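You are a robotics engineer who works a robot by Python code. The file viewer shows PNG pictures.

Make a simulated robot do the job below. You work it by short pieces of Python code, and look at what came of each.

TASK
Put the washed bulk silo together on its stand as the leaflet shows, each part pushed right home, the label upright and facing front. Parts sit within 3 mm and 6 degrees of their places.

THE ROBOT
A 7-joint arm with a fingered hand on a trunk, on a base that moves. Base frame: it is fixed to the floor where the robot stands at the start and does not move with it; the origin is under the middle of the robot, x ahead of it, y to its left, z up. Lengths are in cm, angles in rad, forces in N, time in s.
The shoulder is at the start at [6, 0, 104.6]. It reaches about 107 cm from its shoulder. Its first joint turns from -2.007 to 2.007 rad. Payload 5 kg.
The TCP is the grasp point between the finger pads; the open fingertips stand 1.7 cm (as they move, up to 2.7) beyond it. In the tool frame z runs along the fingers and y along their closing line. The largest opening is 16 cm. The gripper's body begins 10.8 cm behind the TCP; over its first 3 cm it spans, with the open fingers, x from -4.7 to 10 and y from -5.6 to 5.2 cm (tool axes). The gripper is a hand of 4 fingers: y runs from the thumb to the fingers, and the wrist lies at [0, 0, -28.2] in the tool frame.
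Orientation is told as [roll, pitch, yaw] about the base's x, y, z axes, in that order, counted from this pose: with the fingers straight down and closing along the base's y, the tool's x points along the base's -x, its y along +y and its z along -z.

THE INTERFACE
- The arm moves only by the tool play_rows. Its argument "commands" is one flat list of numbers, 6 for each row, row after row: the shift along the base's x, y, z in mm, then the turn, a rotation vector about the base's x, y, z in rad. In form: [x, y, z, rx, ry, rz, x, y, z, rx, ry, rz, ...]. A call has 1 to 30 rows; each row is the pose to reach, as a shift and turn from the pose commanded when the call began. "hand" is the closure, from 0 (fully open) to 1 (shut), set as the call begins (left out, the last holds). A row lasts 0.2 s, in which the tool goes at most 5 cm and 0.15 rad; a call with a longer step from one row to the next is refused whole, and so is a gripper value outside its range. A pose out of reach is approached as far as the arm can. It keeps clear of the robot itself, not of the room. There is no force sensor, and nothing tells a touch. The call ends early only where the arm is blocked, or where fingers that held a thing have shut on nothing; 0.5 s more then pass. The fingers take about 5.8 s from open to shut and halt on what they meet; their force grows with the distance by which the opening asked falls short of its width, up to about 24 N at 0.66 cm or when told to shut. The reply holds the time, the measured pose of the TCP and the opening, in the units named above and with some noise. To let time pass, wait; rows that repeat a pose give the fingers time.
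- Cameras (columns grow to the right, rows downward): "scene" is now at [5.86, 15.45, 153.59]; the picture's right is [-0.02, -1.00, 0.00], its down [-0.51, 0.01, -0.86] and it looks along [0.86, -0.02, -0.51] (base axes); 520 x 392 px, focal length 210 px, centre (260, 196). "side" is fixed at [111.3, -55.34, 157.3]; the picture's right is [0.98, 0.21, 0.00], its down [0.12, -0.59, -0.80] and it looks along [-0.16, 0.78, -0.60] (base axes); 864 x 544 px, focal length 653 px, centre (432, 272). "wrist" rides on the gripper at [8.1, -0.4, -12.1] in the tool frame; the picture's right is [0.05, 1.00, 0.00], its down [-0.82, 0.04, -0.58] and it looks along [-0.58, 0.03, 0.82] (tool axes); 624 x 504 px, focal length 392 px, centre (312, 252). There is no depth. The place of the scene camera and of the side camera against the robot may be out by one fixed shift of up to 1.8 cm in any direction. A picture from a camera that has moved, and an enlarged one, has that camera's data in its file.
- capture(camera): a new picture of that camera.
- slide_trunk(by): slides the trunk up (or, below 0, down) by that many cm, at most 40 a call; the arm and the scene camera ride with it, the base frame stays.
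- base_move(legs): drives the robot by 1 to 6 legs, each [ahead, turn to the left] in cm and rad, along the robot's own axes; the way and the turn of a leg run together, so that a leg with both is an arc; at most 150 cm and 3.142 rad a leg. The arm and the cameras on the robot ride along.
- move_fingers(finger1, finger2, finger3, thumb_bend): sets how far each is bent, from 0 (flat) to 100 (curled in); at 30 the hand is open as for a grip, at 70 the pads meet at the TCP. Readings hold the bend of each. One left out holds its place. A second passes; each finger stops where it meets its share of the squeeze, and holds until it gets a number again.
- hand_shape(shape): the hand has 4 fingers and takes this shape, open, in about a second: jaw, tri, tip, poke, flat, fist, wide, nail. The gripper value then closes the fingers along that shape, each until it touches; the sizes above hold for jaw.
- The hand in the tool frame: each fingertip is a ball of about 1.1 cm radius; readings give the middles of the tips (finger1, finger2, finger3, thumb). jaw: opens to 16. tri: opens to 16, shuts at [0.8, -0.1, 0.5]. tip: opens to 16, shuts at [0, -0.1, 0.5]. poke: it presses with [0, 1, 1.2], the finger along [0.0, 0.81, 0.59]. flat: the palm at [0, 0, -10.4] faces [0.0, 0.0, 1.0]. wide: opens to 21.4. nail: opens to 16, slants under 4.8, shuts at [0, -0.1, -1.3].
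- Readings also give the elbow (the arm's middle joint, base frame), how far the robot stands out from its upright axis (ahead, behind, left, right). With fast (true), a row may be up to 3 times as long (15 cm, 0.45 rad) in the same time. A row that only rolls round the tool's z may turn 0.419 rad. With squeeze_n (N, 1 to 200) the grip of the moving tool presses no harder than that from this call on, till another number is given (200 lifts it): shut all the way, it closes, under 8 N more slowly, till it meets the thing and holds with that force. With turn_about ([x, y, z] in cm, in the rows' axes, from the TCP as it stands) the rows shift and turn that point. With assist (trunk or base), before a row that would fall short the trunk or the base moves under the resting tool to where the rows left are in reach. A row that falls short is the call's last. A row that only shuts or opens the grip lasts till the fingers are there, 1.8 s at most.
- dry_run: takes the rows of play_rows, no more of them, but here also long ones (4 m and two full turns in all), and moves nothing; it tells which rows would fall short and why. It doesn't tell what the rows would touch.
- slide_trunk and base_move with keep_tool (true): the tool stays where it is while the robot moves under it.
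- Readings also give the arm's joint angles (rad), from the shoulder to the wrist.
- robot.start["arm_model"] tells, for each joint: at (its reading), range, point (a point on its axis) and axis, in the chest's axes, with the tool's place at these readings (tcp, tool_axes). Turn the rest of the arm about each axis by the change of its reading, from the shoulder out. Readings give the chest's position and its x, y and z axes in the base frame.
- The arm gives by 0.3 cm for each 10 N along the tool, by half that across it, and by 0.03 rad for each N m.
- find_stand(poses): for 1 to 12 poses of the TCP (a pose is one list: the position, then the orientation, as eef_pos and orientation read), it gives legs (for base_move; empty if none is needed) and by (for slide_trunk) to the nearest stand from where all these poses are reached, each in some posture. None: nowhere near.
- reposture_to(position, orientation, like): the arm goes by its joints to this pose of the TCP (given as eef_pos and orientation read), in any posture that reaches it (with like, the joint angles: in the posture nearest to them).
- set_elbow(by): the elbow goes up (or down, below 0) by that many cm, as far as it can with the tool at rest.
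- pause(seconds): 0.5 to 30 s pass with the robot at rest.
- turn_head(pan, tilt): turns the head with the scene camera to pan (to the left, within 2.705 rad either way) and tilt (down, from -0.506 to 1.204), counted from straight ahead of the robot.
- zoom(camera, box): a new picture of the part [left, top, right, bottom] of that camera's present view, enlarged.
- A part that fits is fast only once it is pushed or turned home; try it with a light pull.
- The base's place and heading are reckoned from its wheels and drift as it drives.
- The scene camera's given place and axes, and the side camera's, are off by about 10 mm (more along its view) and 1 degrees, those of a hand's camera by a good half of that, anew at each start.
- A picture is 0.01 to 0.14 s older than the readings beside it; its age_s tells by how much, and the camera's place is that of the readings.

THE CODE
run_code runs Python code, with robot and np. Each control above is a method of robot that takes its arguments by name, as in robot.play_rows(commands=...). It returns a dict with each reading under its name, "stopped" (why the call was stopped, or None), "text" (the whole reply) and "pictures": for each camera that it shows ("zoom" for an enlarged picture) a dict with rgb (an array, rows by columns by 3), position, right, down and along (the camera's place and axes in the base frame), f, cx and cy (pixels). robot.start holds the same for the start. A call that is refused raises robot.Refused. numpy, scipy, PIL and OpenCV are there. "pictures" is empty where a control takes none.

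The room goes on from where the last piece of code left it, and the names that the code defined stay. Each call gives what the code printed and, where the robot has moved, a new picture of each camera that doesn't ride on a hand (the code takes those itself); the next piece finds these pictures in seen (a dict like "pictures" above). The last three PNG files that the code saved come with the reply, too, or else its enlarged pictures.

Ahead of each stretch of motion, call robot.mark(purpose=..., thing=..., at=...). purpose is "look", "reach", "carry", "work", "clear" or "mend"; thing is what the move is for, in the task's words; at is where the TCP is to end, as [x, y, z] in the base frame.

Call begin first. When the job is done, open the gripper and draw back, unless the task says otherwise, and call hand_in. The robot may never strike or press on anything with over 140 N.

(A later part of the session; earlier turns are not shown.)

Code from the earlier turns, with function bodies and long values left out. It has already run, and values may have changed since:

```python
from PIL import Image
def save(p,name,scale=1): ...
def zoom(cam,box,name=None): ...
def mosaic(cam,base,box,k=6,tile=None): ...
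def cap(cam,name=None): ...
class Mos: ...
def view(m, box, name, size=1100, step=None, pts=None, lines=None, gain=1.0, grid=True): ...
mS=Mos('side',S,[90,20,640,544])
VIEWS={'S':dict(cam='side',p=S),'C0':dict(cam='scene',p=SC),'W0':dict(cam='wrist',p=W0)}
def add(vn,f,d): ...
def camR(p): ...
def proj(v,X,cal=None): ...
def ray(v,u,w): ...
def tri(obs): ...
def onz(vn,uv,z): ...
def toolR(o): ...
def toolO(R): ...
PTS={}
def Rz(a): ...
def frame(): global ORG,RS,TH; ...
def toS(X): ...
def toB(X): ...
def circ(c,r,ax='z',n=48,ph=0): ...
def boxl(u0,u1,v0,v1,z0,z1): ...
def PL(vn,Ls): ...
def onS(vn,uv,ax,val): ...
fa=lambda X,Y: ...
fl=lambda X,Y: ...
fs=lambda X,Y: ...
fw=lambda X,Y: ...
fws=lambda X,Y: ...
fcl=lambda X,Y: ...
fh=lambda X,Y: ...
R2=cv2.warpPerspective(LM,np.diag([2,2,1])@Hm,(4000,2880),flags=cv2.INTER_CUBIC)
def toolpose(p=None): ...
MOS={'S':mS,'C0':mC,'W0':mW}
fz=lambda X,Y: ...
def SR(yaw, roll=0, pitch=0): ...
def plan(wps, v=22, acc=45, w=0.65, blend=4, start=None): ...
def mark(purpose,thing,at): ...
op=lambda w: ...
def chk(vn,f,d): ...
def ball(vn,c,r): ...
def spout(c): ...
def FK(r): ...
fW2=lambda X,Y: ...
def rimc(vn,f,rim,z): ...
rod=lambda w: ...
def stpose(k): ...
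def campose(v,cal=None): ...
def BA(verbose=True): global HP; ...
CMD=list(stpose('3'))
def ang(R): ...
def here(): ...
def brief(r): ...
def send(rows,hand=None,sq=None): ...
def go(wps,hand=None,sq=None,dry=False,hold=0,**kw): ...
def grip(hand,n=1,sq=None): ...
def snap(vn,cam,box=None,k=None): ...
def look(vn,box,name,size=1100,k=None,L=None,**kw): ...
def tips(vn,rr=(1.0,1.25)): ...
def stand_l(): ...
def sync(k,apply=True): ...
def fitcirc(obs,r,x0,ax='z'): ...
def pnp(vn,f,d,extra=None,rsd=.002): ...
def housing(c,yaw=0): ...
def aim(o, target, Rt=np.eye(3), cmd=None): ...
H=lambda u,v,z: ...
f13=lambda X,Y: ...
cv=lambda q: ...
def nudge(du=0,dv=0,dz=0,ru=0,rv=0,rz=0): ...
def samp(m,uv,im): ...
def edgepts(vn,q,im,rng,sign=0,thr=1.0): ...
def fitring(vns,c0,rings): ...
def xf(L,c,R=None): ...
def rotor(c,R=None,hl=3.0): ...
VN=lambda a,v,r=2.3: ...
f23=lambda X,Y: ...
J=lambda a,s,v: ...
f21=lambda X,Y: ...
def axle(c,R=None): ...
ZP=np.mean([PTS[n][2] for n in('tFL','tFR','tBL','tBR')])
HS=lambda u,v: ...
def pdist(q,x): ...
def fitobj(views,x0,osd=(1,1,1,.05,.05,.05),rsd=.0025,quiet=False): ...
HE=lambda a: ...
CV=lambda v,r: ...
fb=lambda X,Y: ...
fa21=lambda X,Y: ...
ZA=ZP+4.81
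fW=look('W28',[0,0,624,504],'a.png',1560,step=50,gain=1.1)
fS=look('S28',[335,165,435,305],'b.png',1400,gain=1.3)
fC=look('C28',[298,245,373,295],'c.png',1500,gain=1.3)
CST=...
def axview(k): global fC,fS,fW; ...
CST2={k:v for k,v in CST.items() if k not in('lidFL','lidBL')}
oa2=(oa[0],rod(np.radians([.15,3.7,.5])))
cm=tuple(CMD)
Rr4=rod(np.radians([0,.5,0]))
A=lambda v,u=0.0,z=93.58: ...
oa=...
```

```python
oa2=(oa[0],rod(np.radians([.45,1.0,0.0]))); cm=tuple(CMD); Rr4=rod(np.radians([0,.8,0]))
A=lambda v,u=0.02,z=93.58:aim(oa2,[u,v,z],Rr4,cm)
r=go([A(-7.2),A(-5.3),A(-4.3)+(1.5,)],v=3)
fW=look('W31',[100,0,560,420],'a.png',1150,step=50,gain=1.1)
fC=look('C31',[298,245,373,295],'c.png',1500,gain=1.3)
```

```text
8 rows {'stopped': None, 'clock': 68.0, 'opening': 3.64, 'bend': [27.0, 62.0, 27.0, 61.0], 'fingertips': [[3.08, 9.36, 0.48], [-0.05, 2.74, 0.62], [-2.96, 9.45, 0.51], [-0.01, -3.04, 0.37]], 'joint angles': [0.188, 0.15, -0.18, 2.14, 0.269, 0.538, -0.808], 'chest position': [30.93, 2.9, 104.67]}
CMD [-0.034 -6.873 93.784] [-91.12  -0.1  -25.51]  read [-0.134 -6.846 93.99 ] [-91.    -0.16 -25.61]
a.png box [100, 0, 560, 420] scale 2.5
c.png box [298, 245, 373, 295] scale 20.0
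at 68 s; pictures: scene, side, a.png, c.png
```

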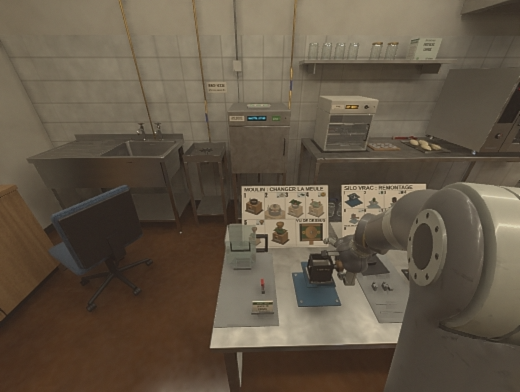

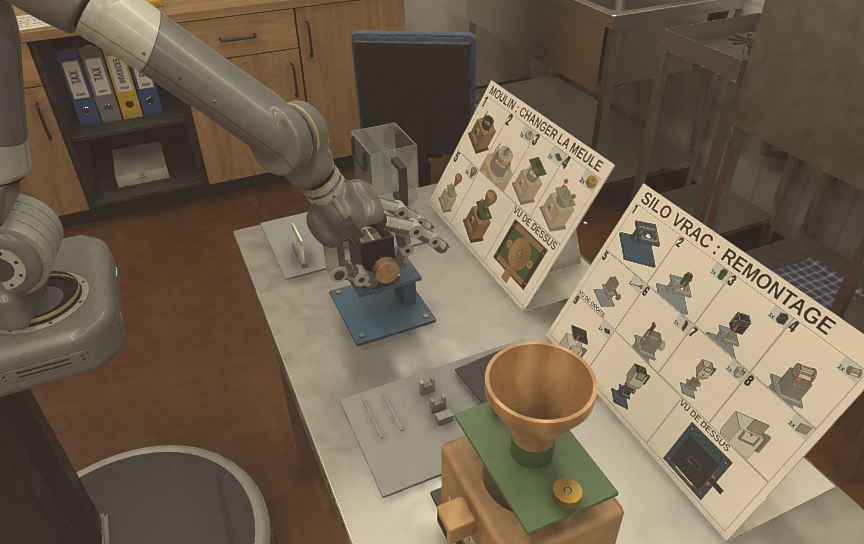

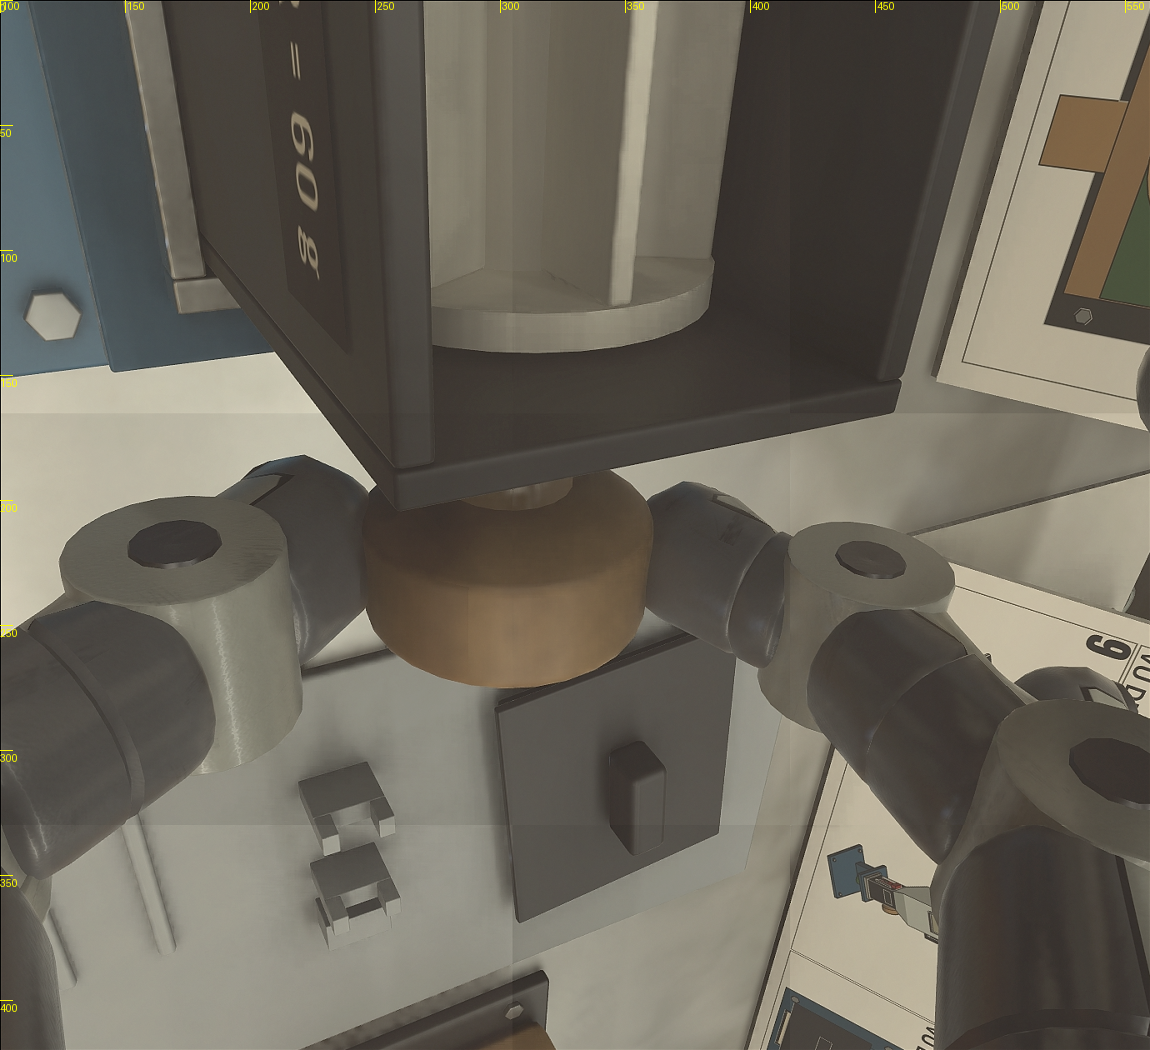

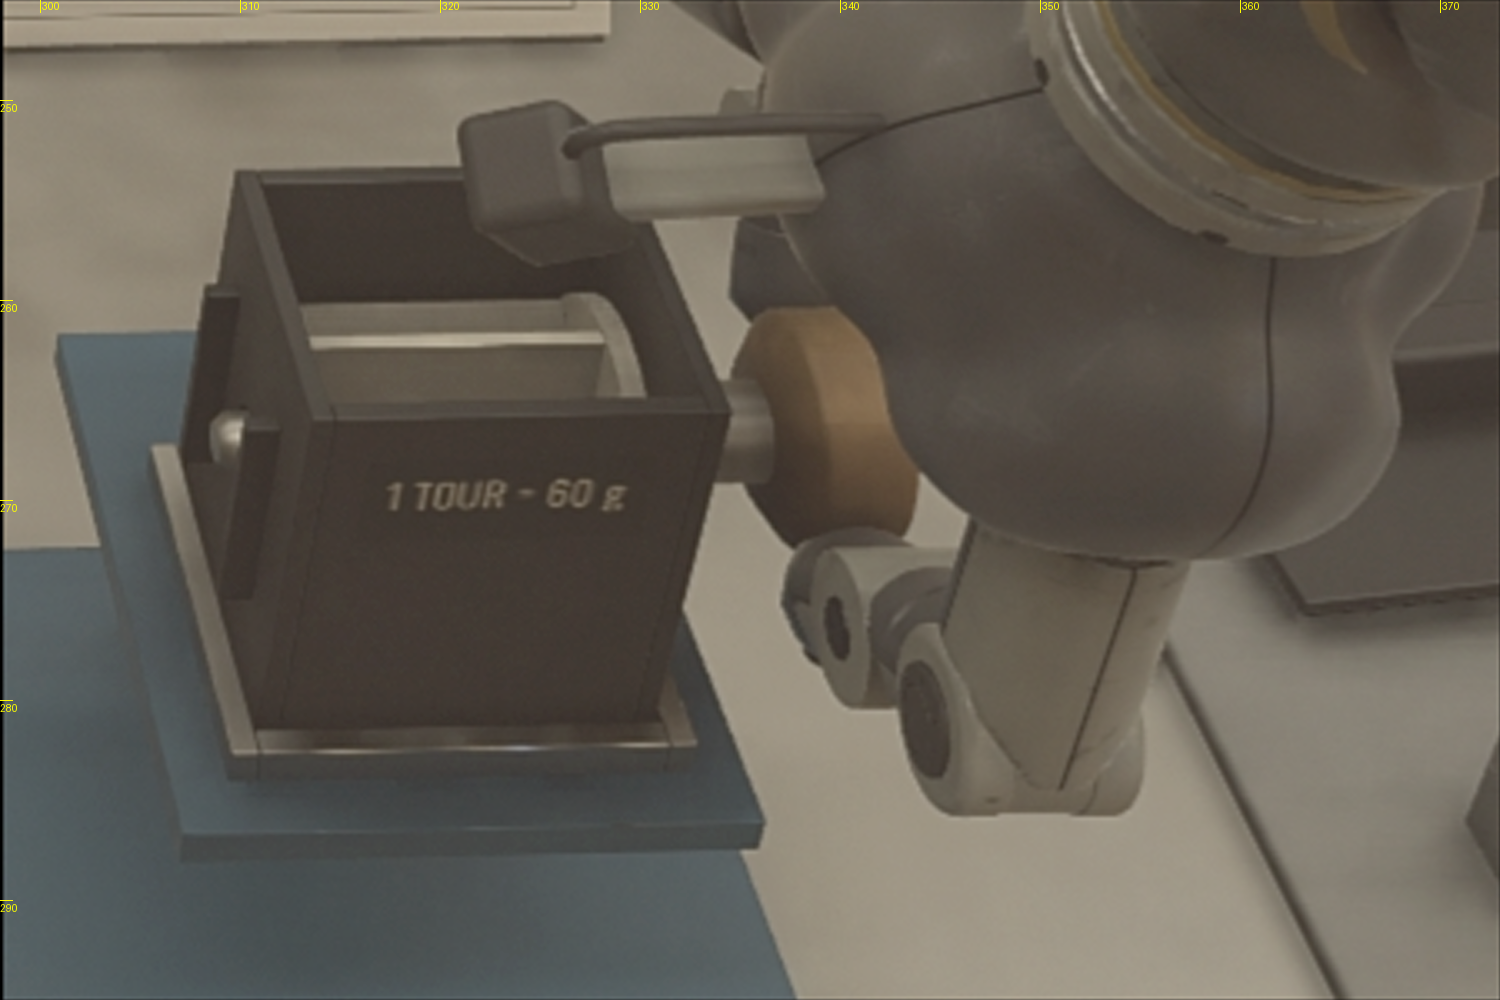

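```python
r=go([A(-3.42)],v=1.5,hold=1)
fW=look('W32',[100,0,560,420],'a.png',1150,step=50,gain=1.1)
fC=look('C32',[298,245,373,295],'c.png',1500,gain=1.3)
VIEWS['C32']['d']=VIEWS['C30']['d'].copy()
L=axle([0,-3.6,93.58])
view(MOS['C32'],[298,245,373,295],'c.png',1500,gain=1.3,lines=PL('C32',L[:9]))
fS=look('S32',[335,205,425,295],'b.png',1080,gain=1.3,L=L[:4]+housing([0,0,ZP]))
```

```text
5 rows {'stopped': None, 'clock': 69.2, 'opening': 3.64, 'bend': [27.0, 62.0, 27.0, 61.0], 'fingertips': [[3.08, 9.36, 0.48], [-0.05, 2.74, 0.62], [-2.96, 9.45, 0.51], [-0.01, -3.04, 0.37]], 'joint angles': [0.171, 0.143, -0.18, 2.149, 0.255, 0.527, -0.773], 'chest position': [30.96, 2.87, 104.67]}
CMD [-0.034 -5.993 93.784] [-91.12  -0.1  -25.51]  read [-0.088 -6.115 93.99 ] [-91.    -0.16 -25.61]
a.png box [100, 0, 560, 420] scale 2.5
c.png box [298, 245, 373, 295] scale 20.0
c.png box [298, 245, 373, 295] scale 20.0
b.png box [335, 205, 425, 295] scale 12.0
at 69 s; pictures: scene, side, a.png, c.png, b.png
```

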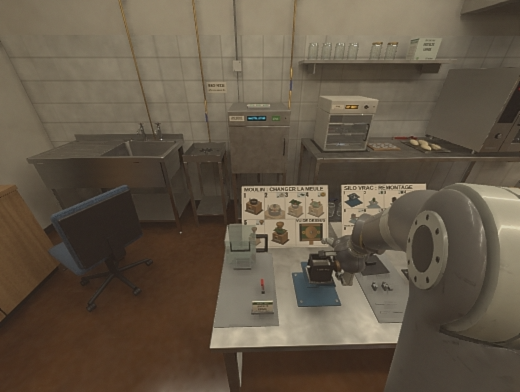

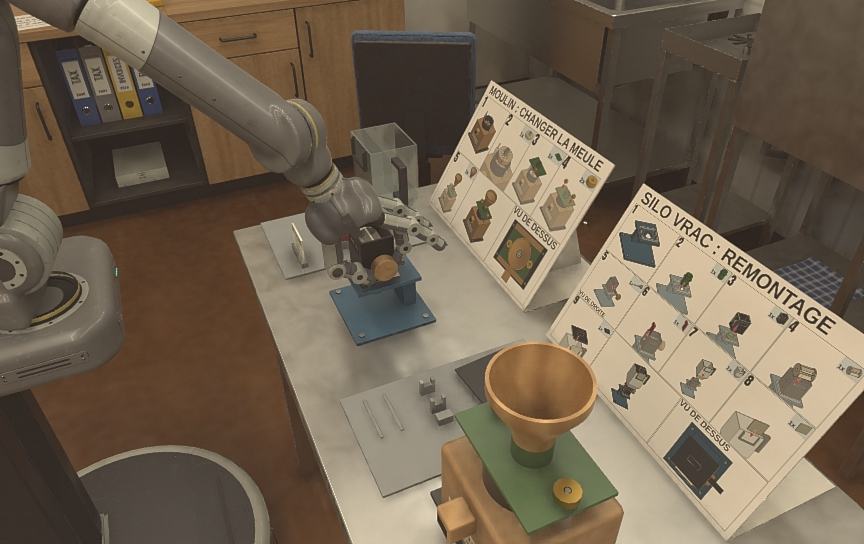

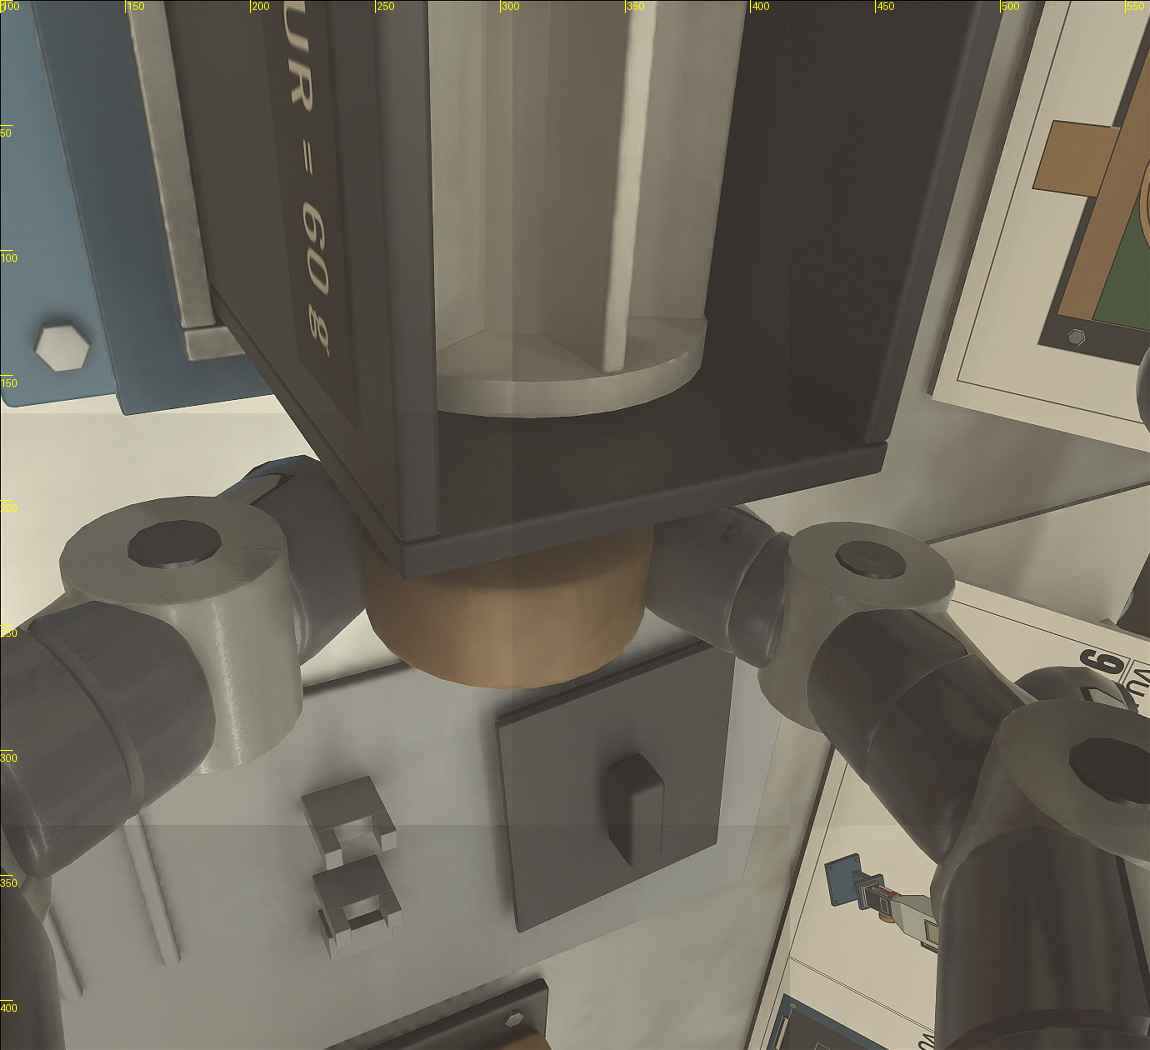

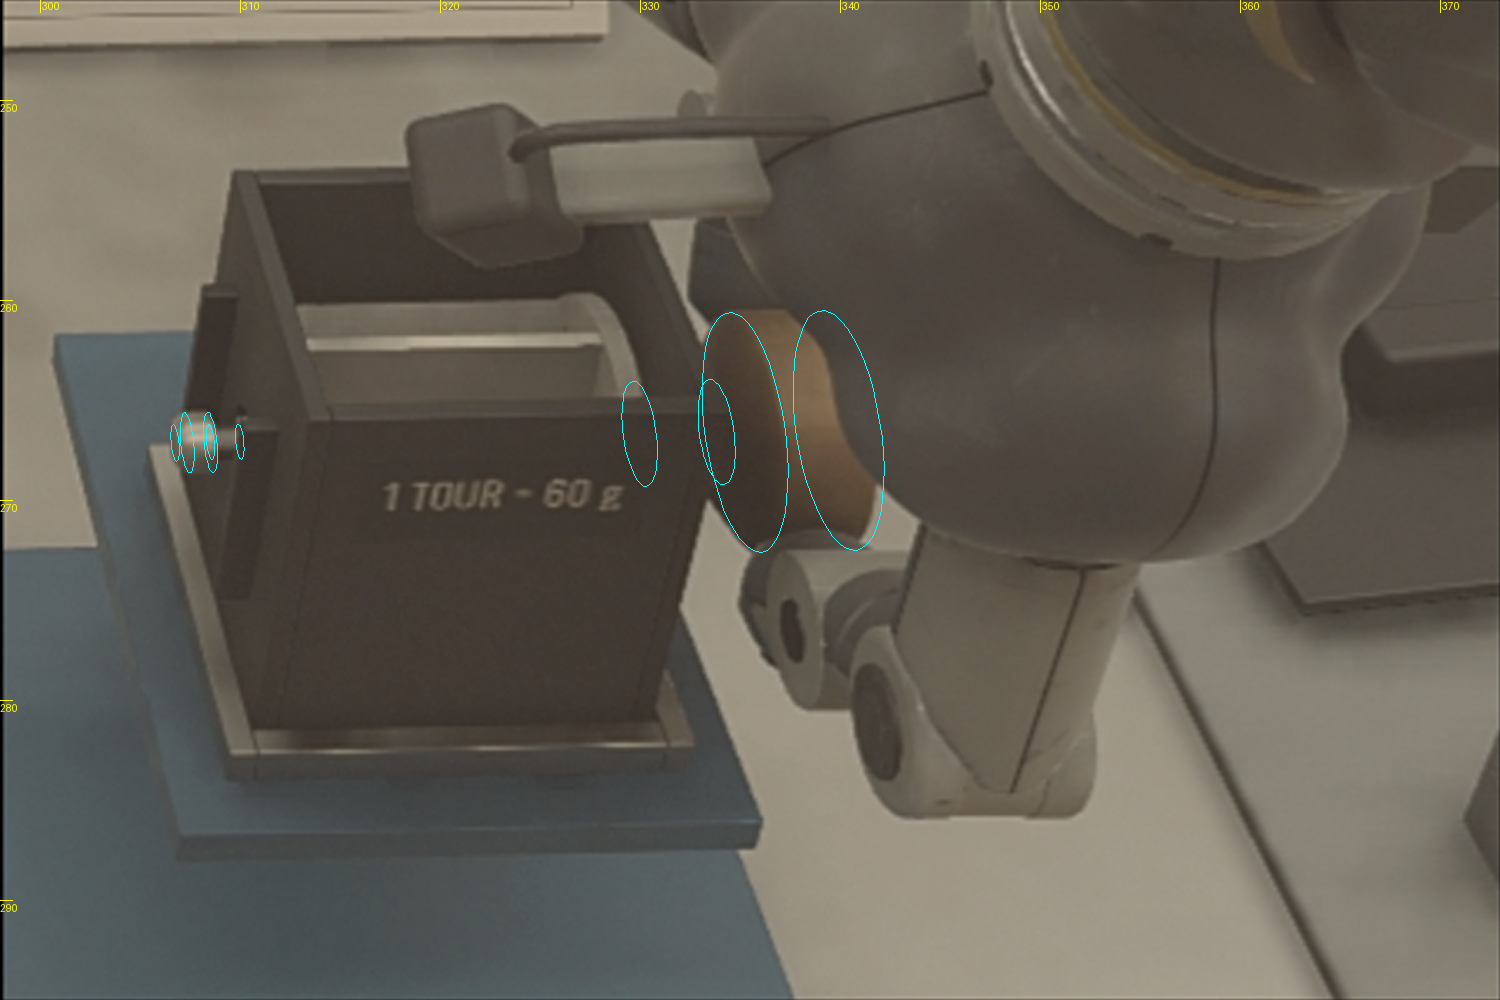

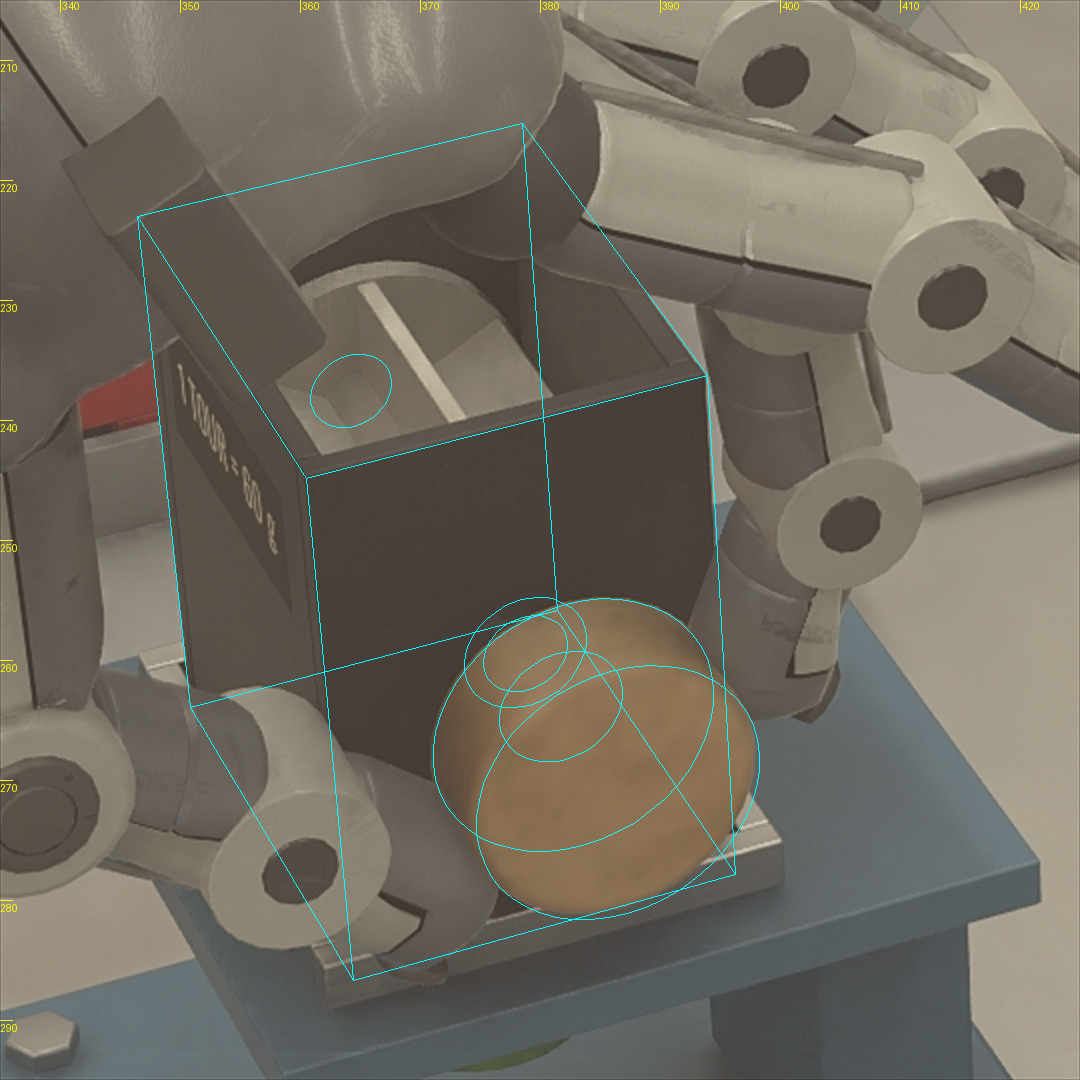

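```python
def headview(k,name):
    snap('C'+k,'scene',[300,258,320,274]); VIEWS['C'+k]['d']=VIEWS['C30']['d'].copy()
    snap('W'+k,'wrist',[220,150,470,300],3)
    view(MOS['C'+k],[300,258,320,274],'t1.png',560,gain=1.4); view(MOS['W'+k],[220,150,470,300],'t2.png',750,gain=1.3)
    im=Image.new('RGB',(1310,450)); im.paste(Image.open('t1.png'),(0,0)); im.paste(Image.open('t2.png'),(560,0)); return np.array(im)
i0=headview('32','')
r=send([nudge(0,.17,0)]*3); i1=headview('33','')
r=send([nudge(0,-.3,0),nudge(0,-.52,0),nudge(0,-.52,0)]); i2=headview('34','')
import os; os.remove('t1.png'); os.remove('t2.png')
save(np.vstack([i0,i1,i2]),'a.png')
```

```text
t1.png box [300, 258, 320, 274] scale 28.0
t2.png box [220, 150, 470, 300] scale 3.0
3 rows {'stopped': None, 'clock': 69.9, 'opening': 3.64, 'bend': [27.0, 62.0, 27.0, 61.0], 'fingertips': [[3.08, 9.36, 0.48], [-0.05, 2.74, 0.62], [-2.96, 9.45, 0.51], [-0.01, -3.04, 0.37]], 'joint angles': [0.168, 0.141, -0.18, 2.15, 0.25, 0.525, -0.766], 'chest position': [30.98, 2.84, 104.67]}
CMD [-0.034 -5.823 93.784] [-91.12  -0.1  -25.51]  read [-0.098 -6.095 93.99 ] [-91.08  -0.26 -25.61]
t1.png box [300, 258, 320, 274] scale 28.0
t2.png box [220, 150, 470, 300] scale 3.0
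3 rows {'stopped': None, 'clock': 70.6, 'opening': 3.64, 'bend': [27.0, 62.0, 27.0, 61.0], 'fingertips': [[3.08, 9.36, 0.48], [-0.05, 2.74, 0.62], [-2.96, 9.45, 0.51], [-0.01, -3.04, 0.37]], 'joint angles': [0.176, 0.148, -0.178, 2.143, 0.258, 0.534, -0.785], 'chest position': [30.93, 2.89, 104.67]}
CMD [-0.034 -6.343 93.784] [-91.12  -0.1  -25.51]  read [-0.015 -6.082 93.94 ] [-90.82  -0.01 -25.5 ]
t1.png box [300, 258, 320, 274] scale 28.0
t2.png box [220, 150, 470, 300] scale 3.0
at 71 s; pictures: scene, side, a.png
```

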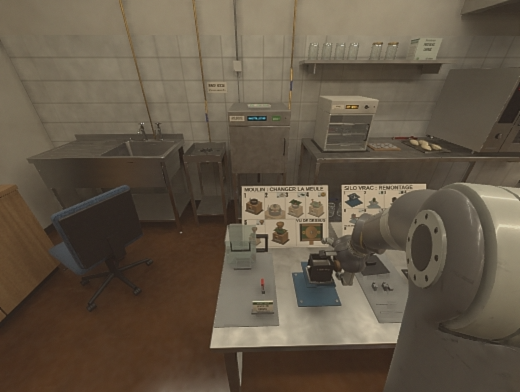

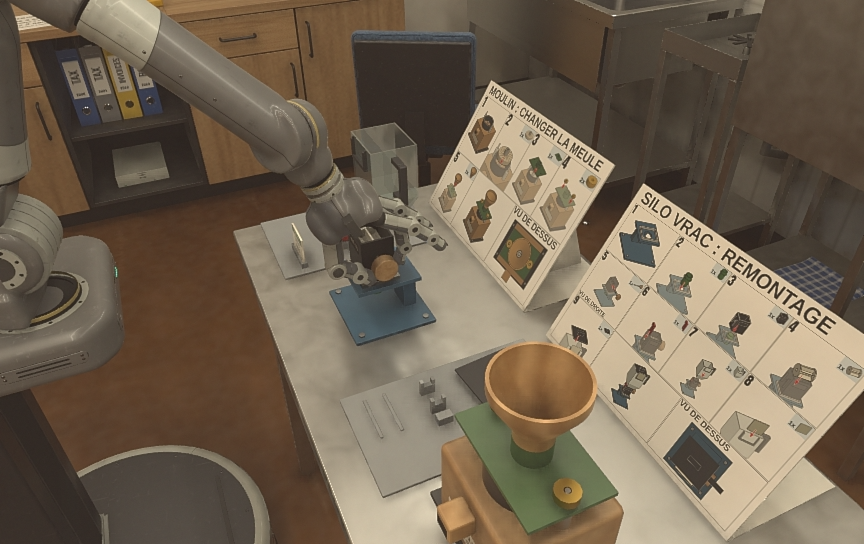

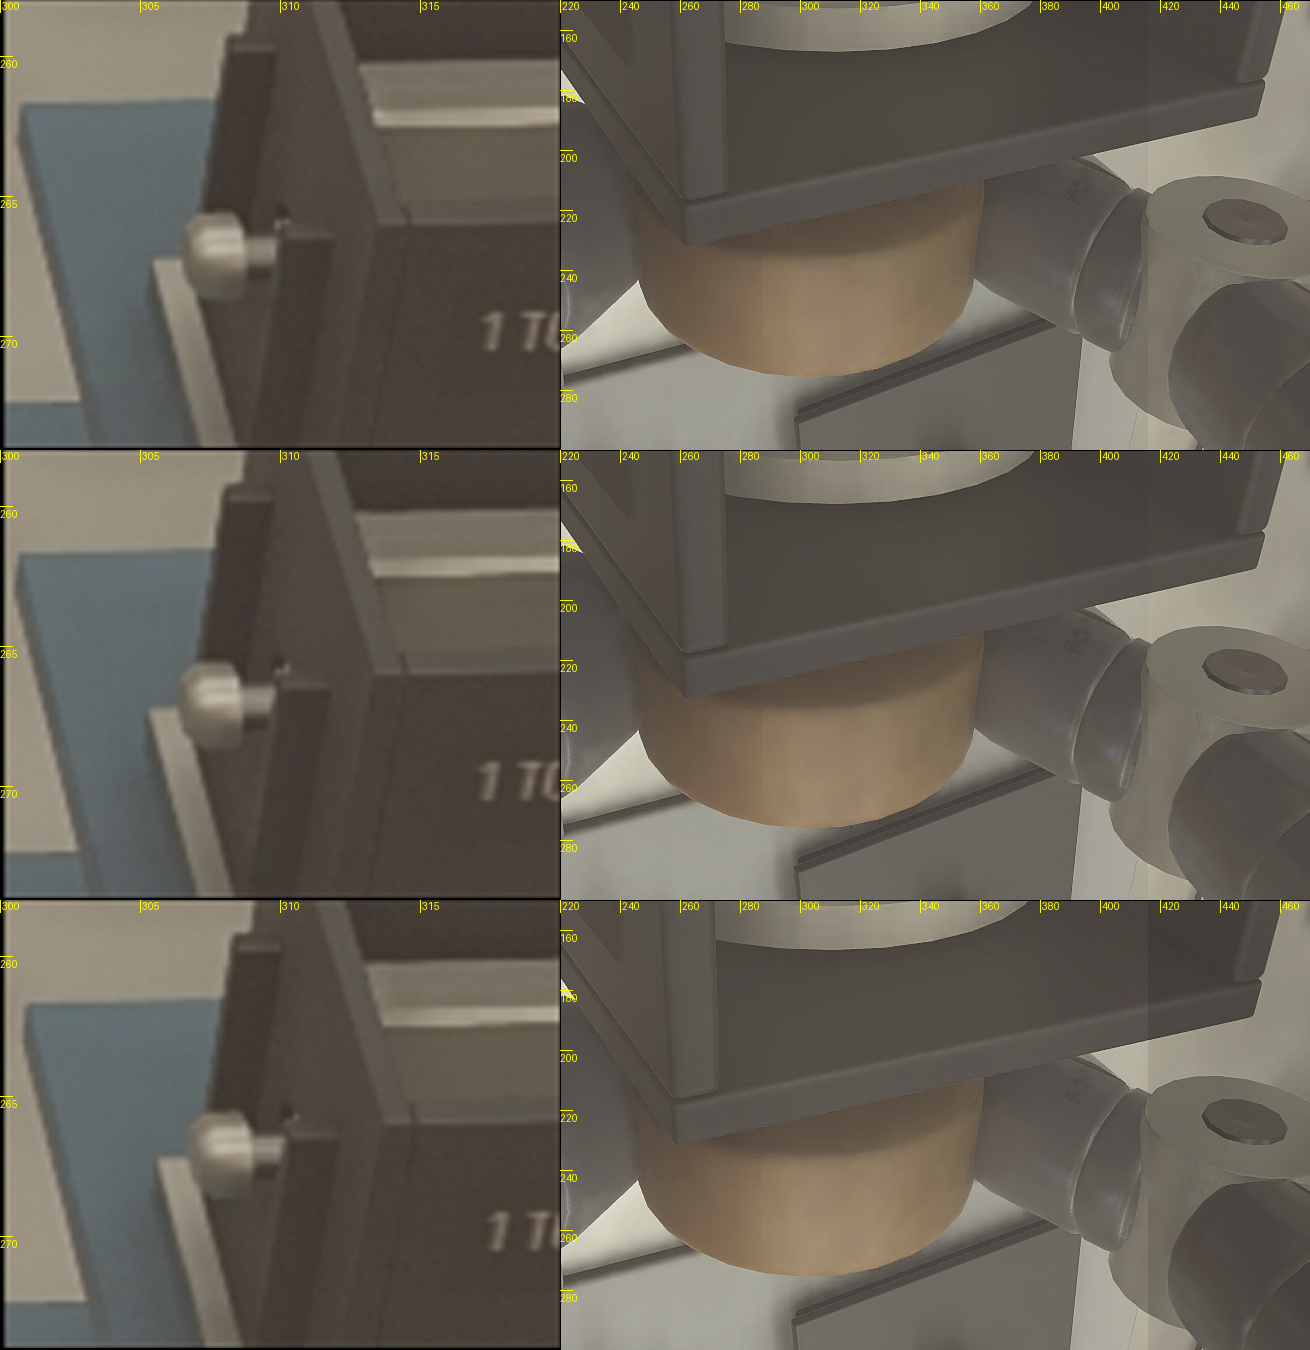

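```python
fW=look('W34',[100,0,560,420],'a.png',1150,step=50)
mark('clear','axle',[-3.4,-6.2,101.2])
r=send([nudge(-.04,.08,0)]*3,hand=op(5.6))
CMD[0]=toB(toS(CMD[0])+[-.05,.06,.2])
cl=toS(PTS['clT']); print(cl)
mark('reach','clip',cl)
Rc=SR(0,3.8,0)
r=go([([-3.8,-6.3,102.5],None),([0.3,19,103],SR(-4,3.8,0)),([cl[0],cl[1],97],Rc),([cl[0],cl[1],89.3],None)],w=0.72)
fW=look('W35',[0,0,624,504],'a.png',1560,step=50,gain=1.1)
fS=look('S35',[300,175,380,265],'b.png',900,gain=1.2)
fC=look('C35',[240,255,290,305],'c.png',900,gain=1.2)
```

```text
a.png box [100, 0, 560, 420] scale 2.5
3 rows {'stopped': None, 'clock': 72.2, 'opening': 5.54, 'bend': [3.0, 56.0, 1.0, 56.0], 'fingertips': [[2.95, 12.2, -1.29], [0.06, 3.77, 0.55], [-3.01, 12.48, -1.58], [0.08, -4.03, 0.35]], 'joint angles': [0.175, 0.147, -0.178, 2.145, 0.26, 0.531, -0.784], 'chest position': [30.94, 2.89, 104.67]}
CMD [-0.074 -6.263 93.784] [-91.12  -0.1  -25.51]  read [-0.016 -6.118 93.93 ] [-91.    -0.16 -25.61]
[ 0.48632211 20.91481526 85.77803815]
18 rows {'stopped': None, 'clock': 76.1, 'opening': 5.52, 'bend': [3.0, 56.0, 1.0, 56.0], 'fingertips': [[2.95, 12.2, -1.29], [0.06, 3.77, 0.55], [-3.01, 12.48, -1.58], [0.08, -4.03, 0.35]], 'joint angles': [-0.161, 0.426, 0.068, 1.801, -0.237, 1.056, -1.662], 'chest position': [30.93, 2.91, 104.68]}
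CMD [ 0.486 20.915 89.3  ] [-0.   3.8 -0. ]  read [ 0.403 21.049 89.35 ] [ 0.07  3.78 -0.11]
a.png box [0, 0, 624, 504] scale 2.5
b.png box [300, 175, 380, 265] scale 10.0
c.png box [240, 255, 290, 305] scale 18.0
at 76 s; pictures: scene, side, a.png, b.png, c.png
```

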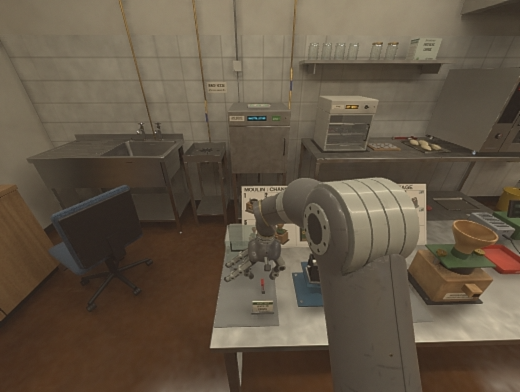

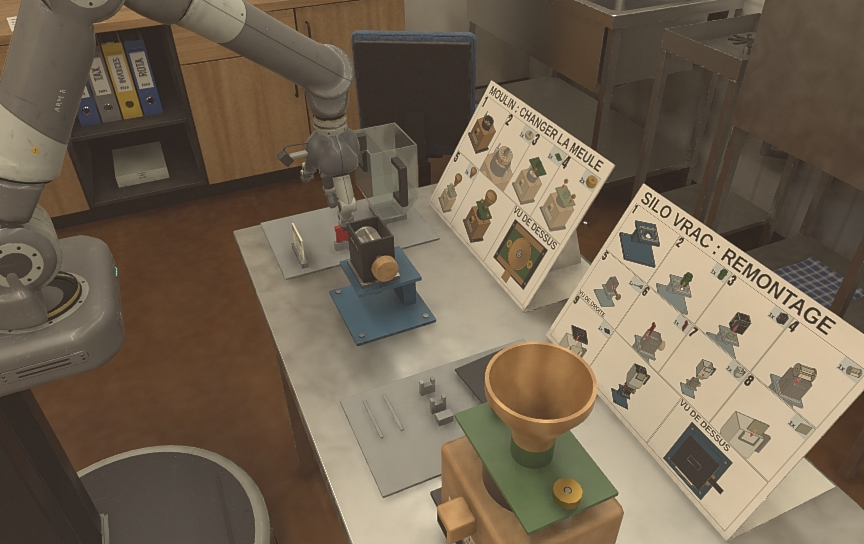

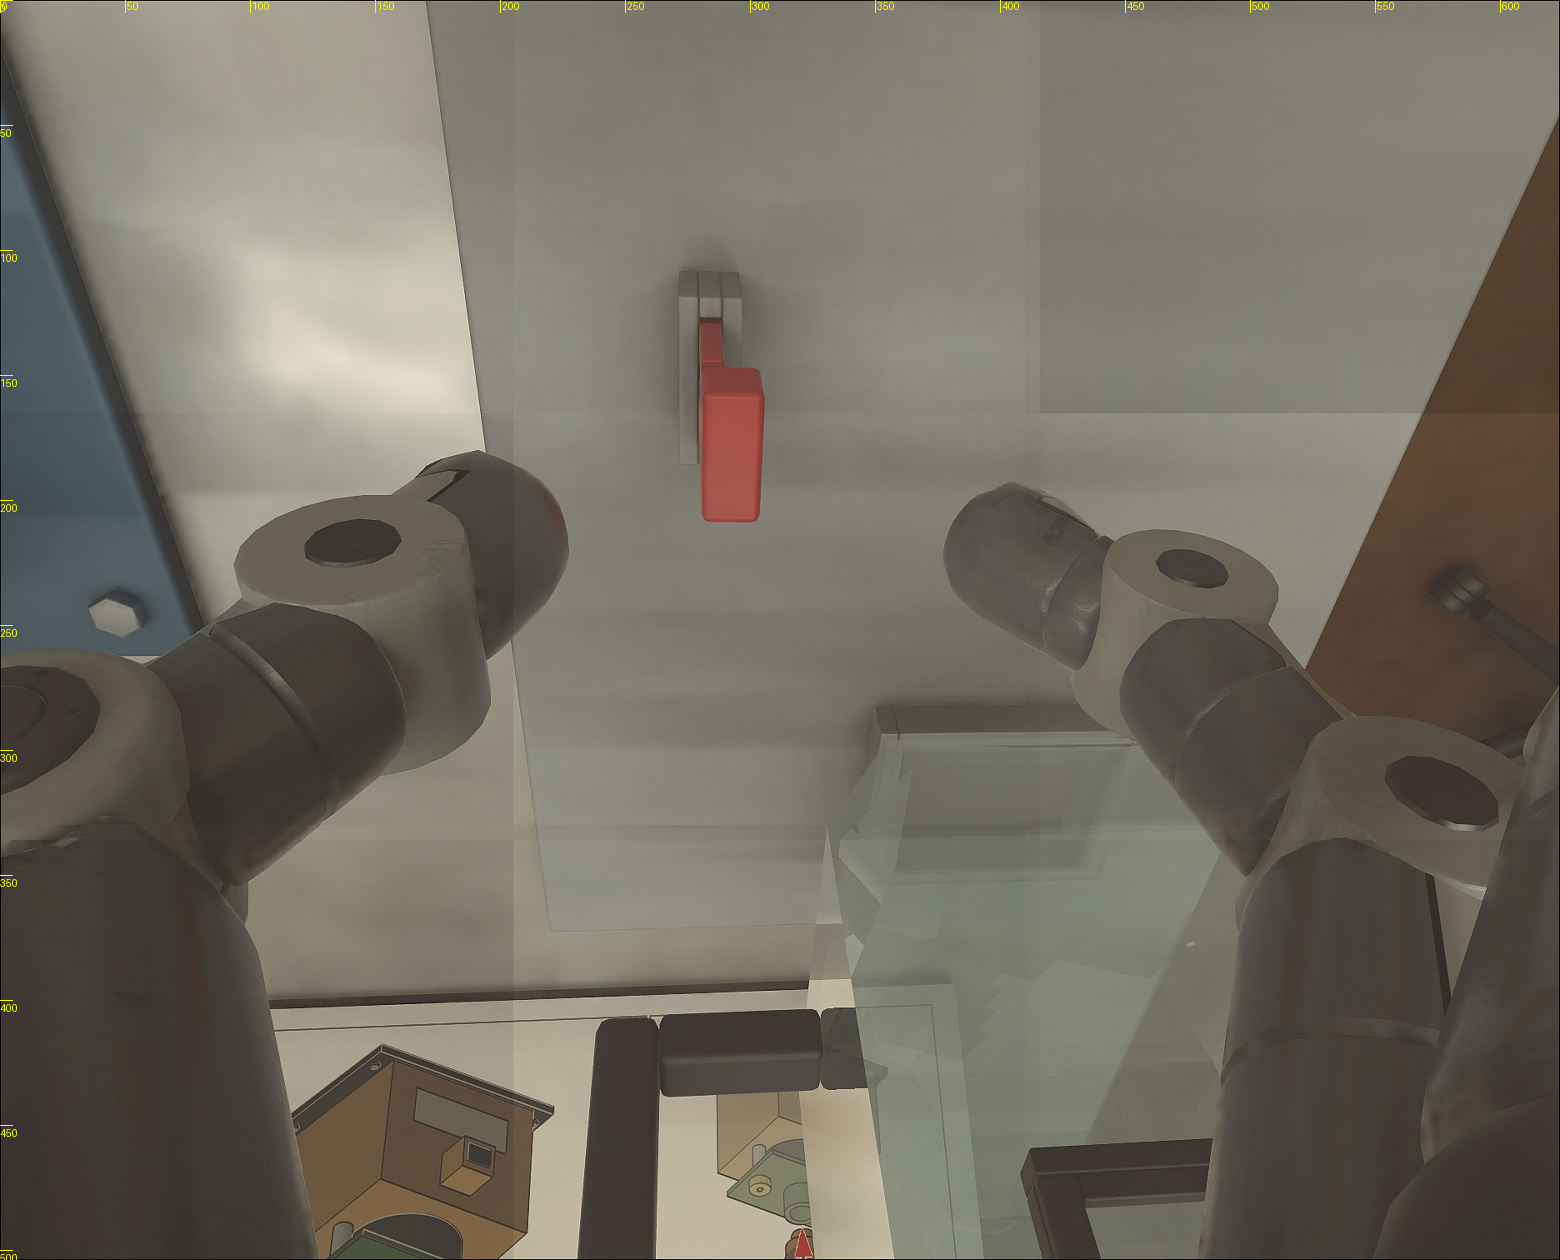

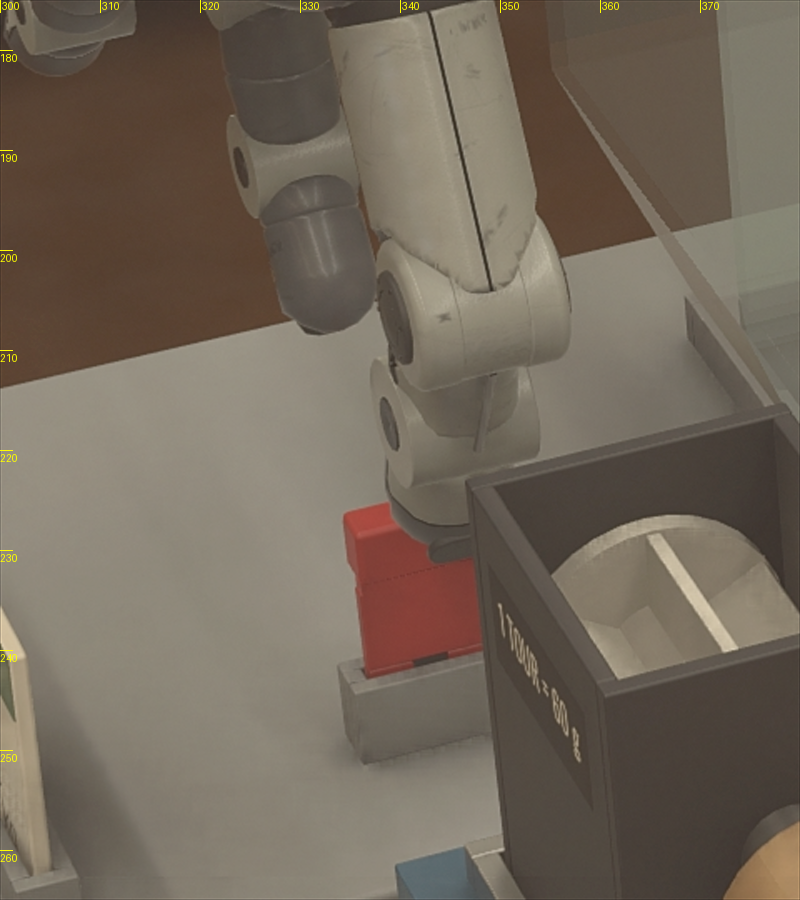

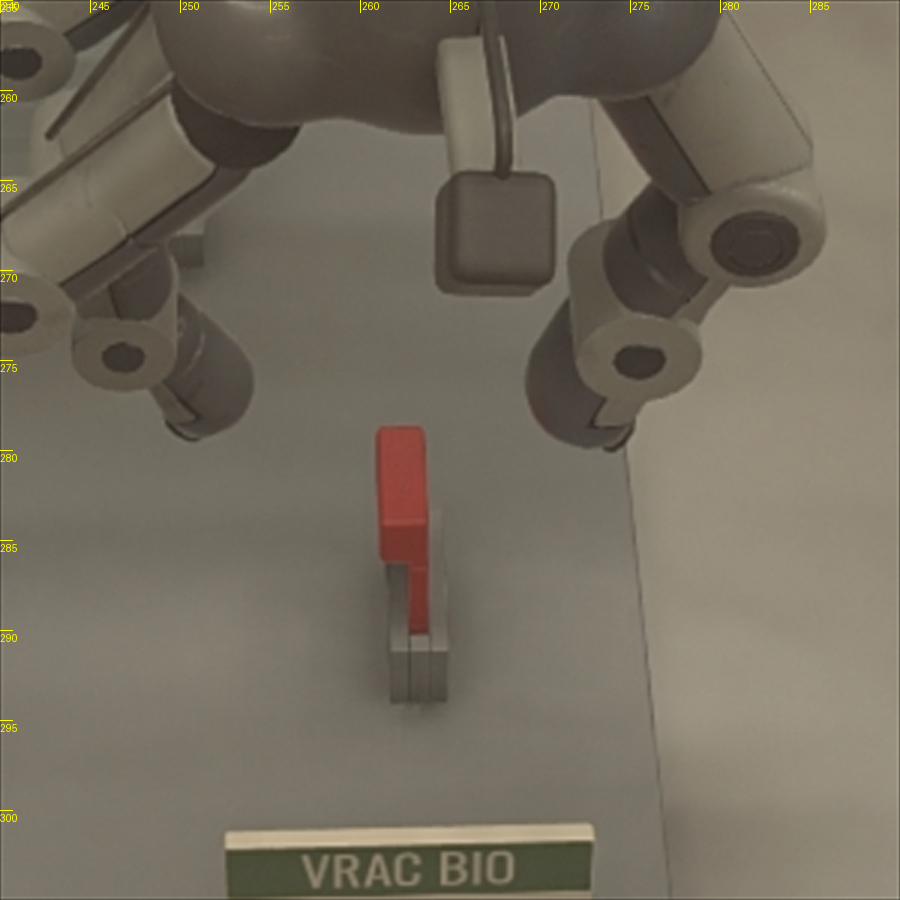

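```python
pnp('W35',fW,dict(bBL=(115,617),chFRb=(680,270),ltBR=(550,931),hsFRb=(876,706),clT=(733,458)))
fz=lambda X,Y:(320+(X+.5)/16,210+(Y+.5)/16)
zc=85.78
print('head top',[onS('W35',fW(*q),2,zc) for q in[(703,395),(765,395),(703,521),(759,521)]])
print('side face V=20.37',[onS('S',fz(*q),1,20.37) for q in[(252,300),(437,253),(251,378),(447,330),(268,522),(466,467),(341,495),(396,483)]])
f2=look('W35',[255,95,335,220],'a.png',1000,k=6,gain=1.2)
def clip(c,R=None):
    # origin: top of the head, middle in U, on the blade's mid plane
    L=boxl(-1.25,1.25,-.2,.88,-1.25,0)+boxl(-1.3,1.3,-.2,.2,-3.55,-1.25)+boxl(-1.3,-.36,-.2,.2,-5.3,-3.55)+boxl(.36,1.3,-.2,.2,-5.3,-3.55)
    return xf(L,c,R)
L=clip([0.5,20.57,zc])
view(MOS['W35'],[255,95,335,220],'a.png',1000,gain=1.2,lines=PL('W35',L))
view(mS,[325,215,360,255],'b.png',800,lines=PL('S',L))
save(R2[960:1180,1780:2000],'c.png',4)
```

```text
pnp res [-0.1 -0.2 -0.4  0.  -0.2 -0.1 -0.1 -0.2  0.6  0.3]
true [ 0.491 21.156 89.311] [-0.12  3.66  0.08] cmd then [ 0.486 20.915 89.3  ] [-0.   3.8 -0. ]
head top [array([-0.66, 20.37, 85.78]), array([-0.68, 21.39, 85.78]), array([ 1.71, 20.38, 85.78]), array([ 1.71, 21.39, 85.78])]
side face V=20.37 [array([-0.71, 20.37, 85.69]), array([ 1.72, 20.37, 85.71]), array([-0.84, 20.37, 84.55]), array([ 1.74, 20.37, 84.55]), array([-0.85, 20.37, 82.36]), array([ 1.8 , 20.37, 82.44]), array([ 0.14, 20.37, 82.49]), array([ 0.87, 20.37, 82.46])]
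a.png box [255, 95, 335, 220] scale 8.0
a.png box [255, 95, 335, 220] scale 8.0
b.png box [325, 215, 360, 255] scale 20.0
at 76 s; pictures: a.png, b.png, c.png
```

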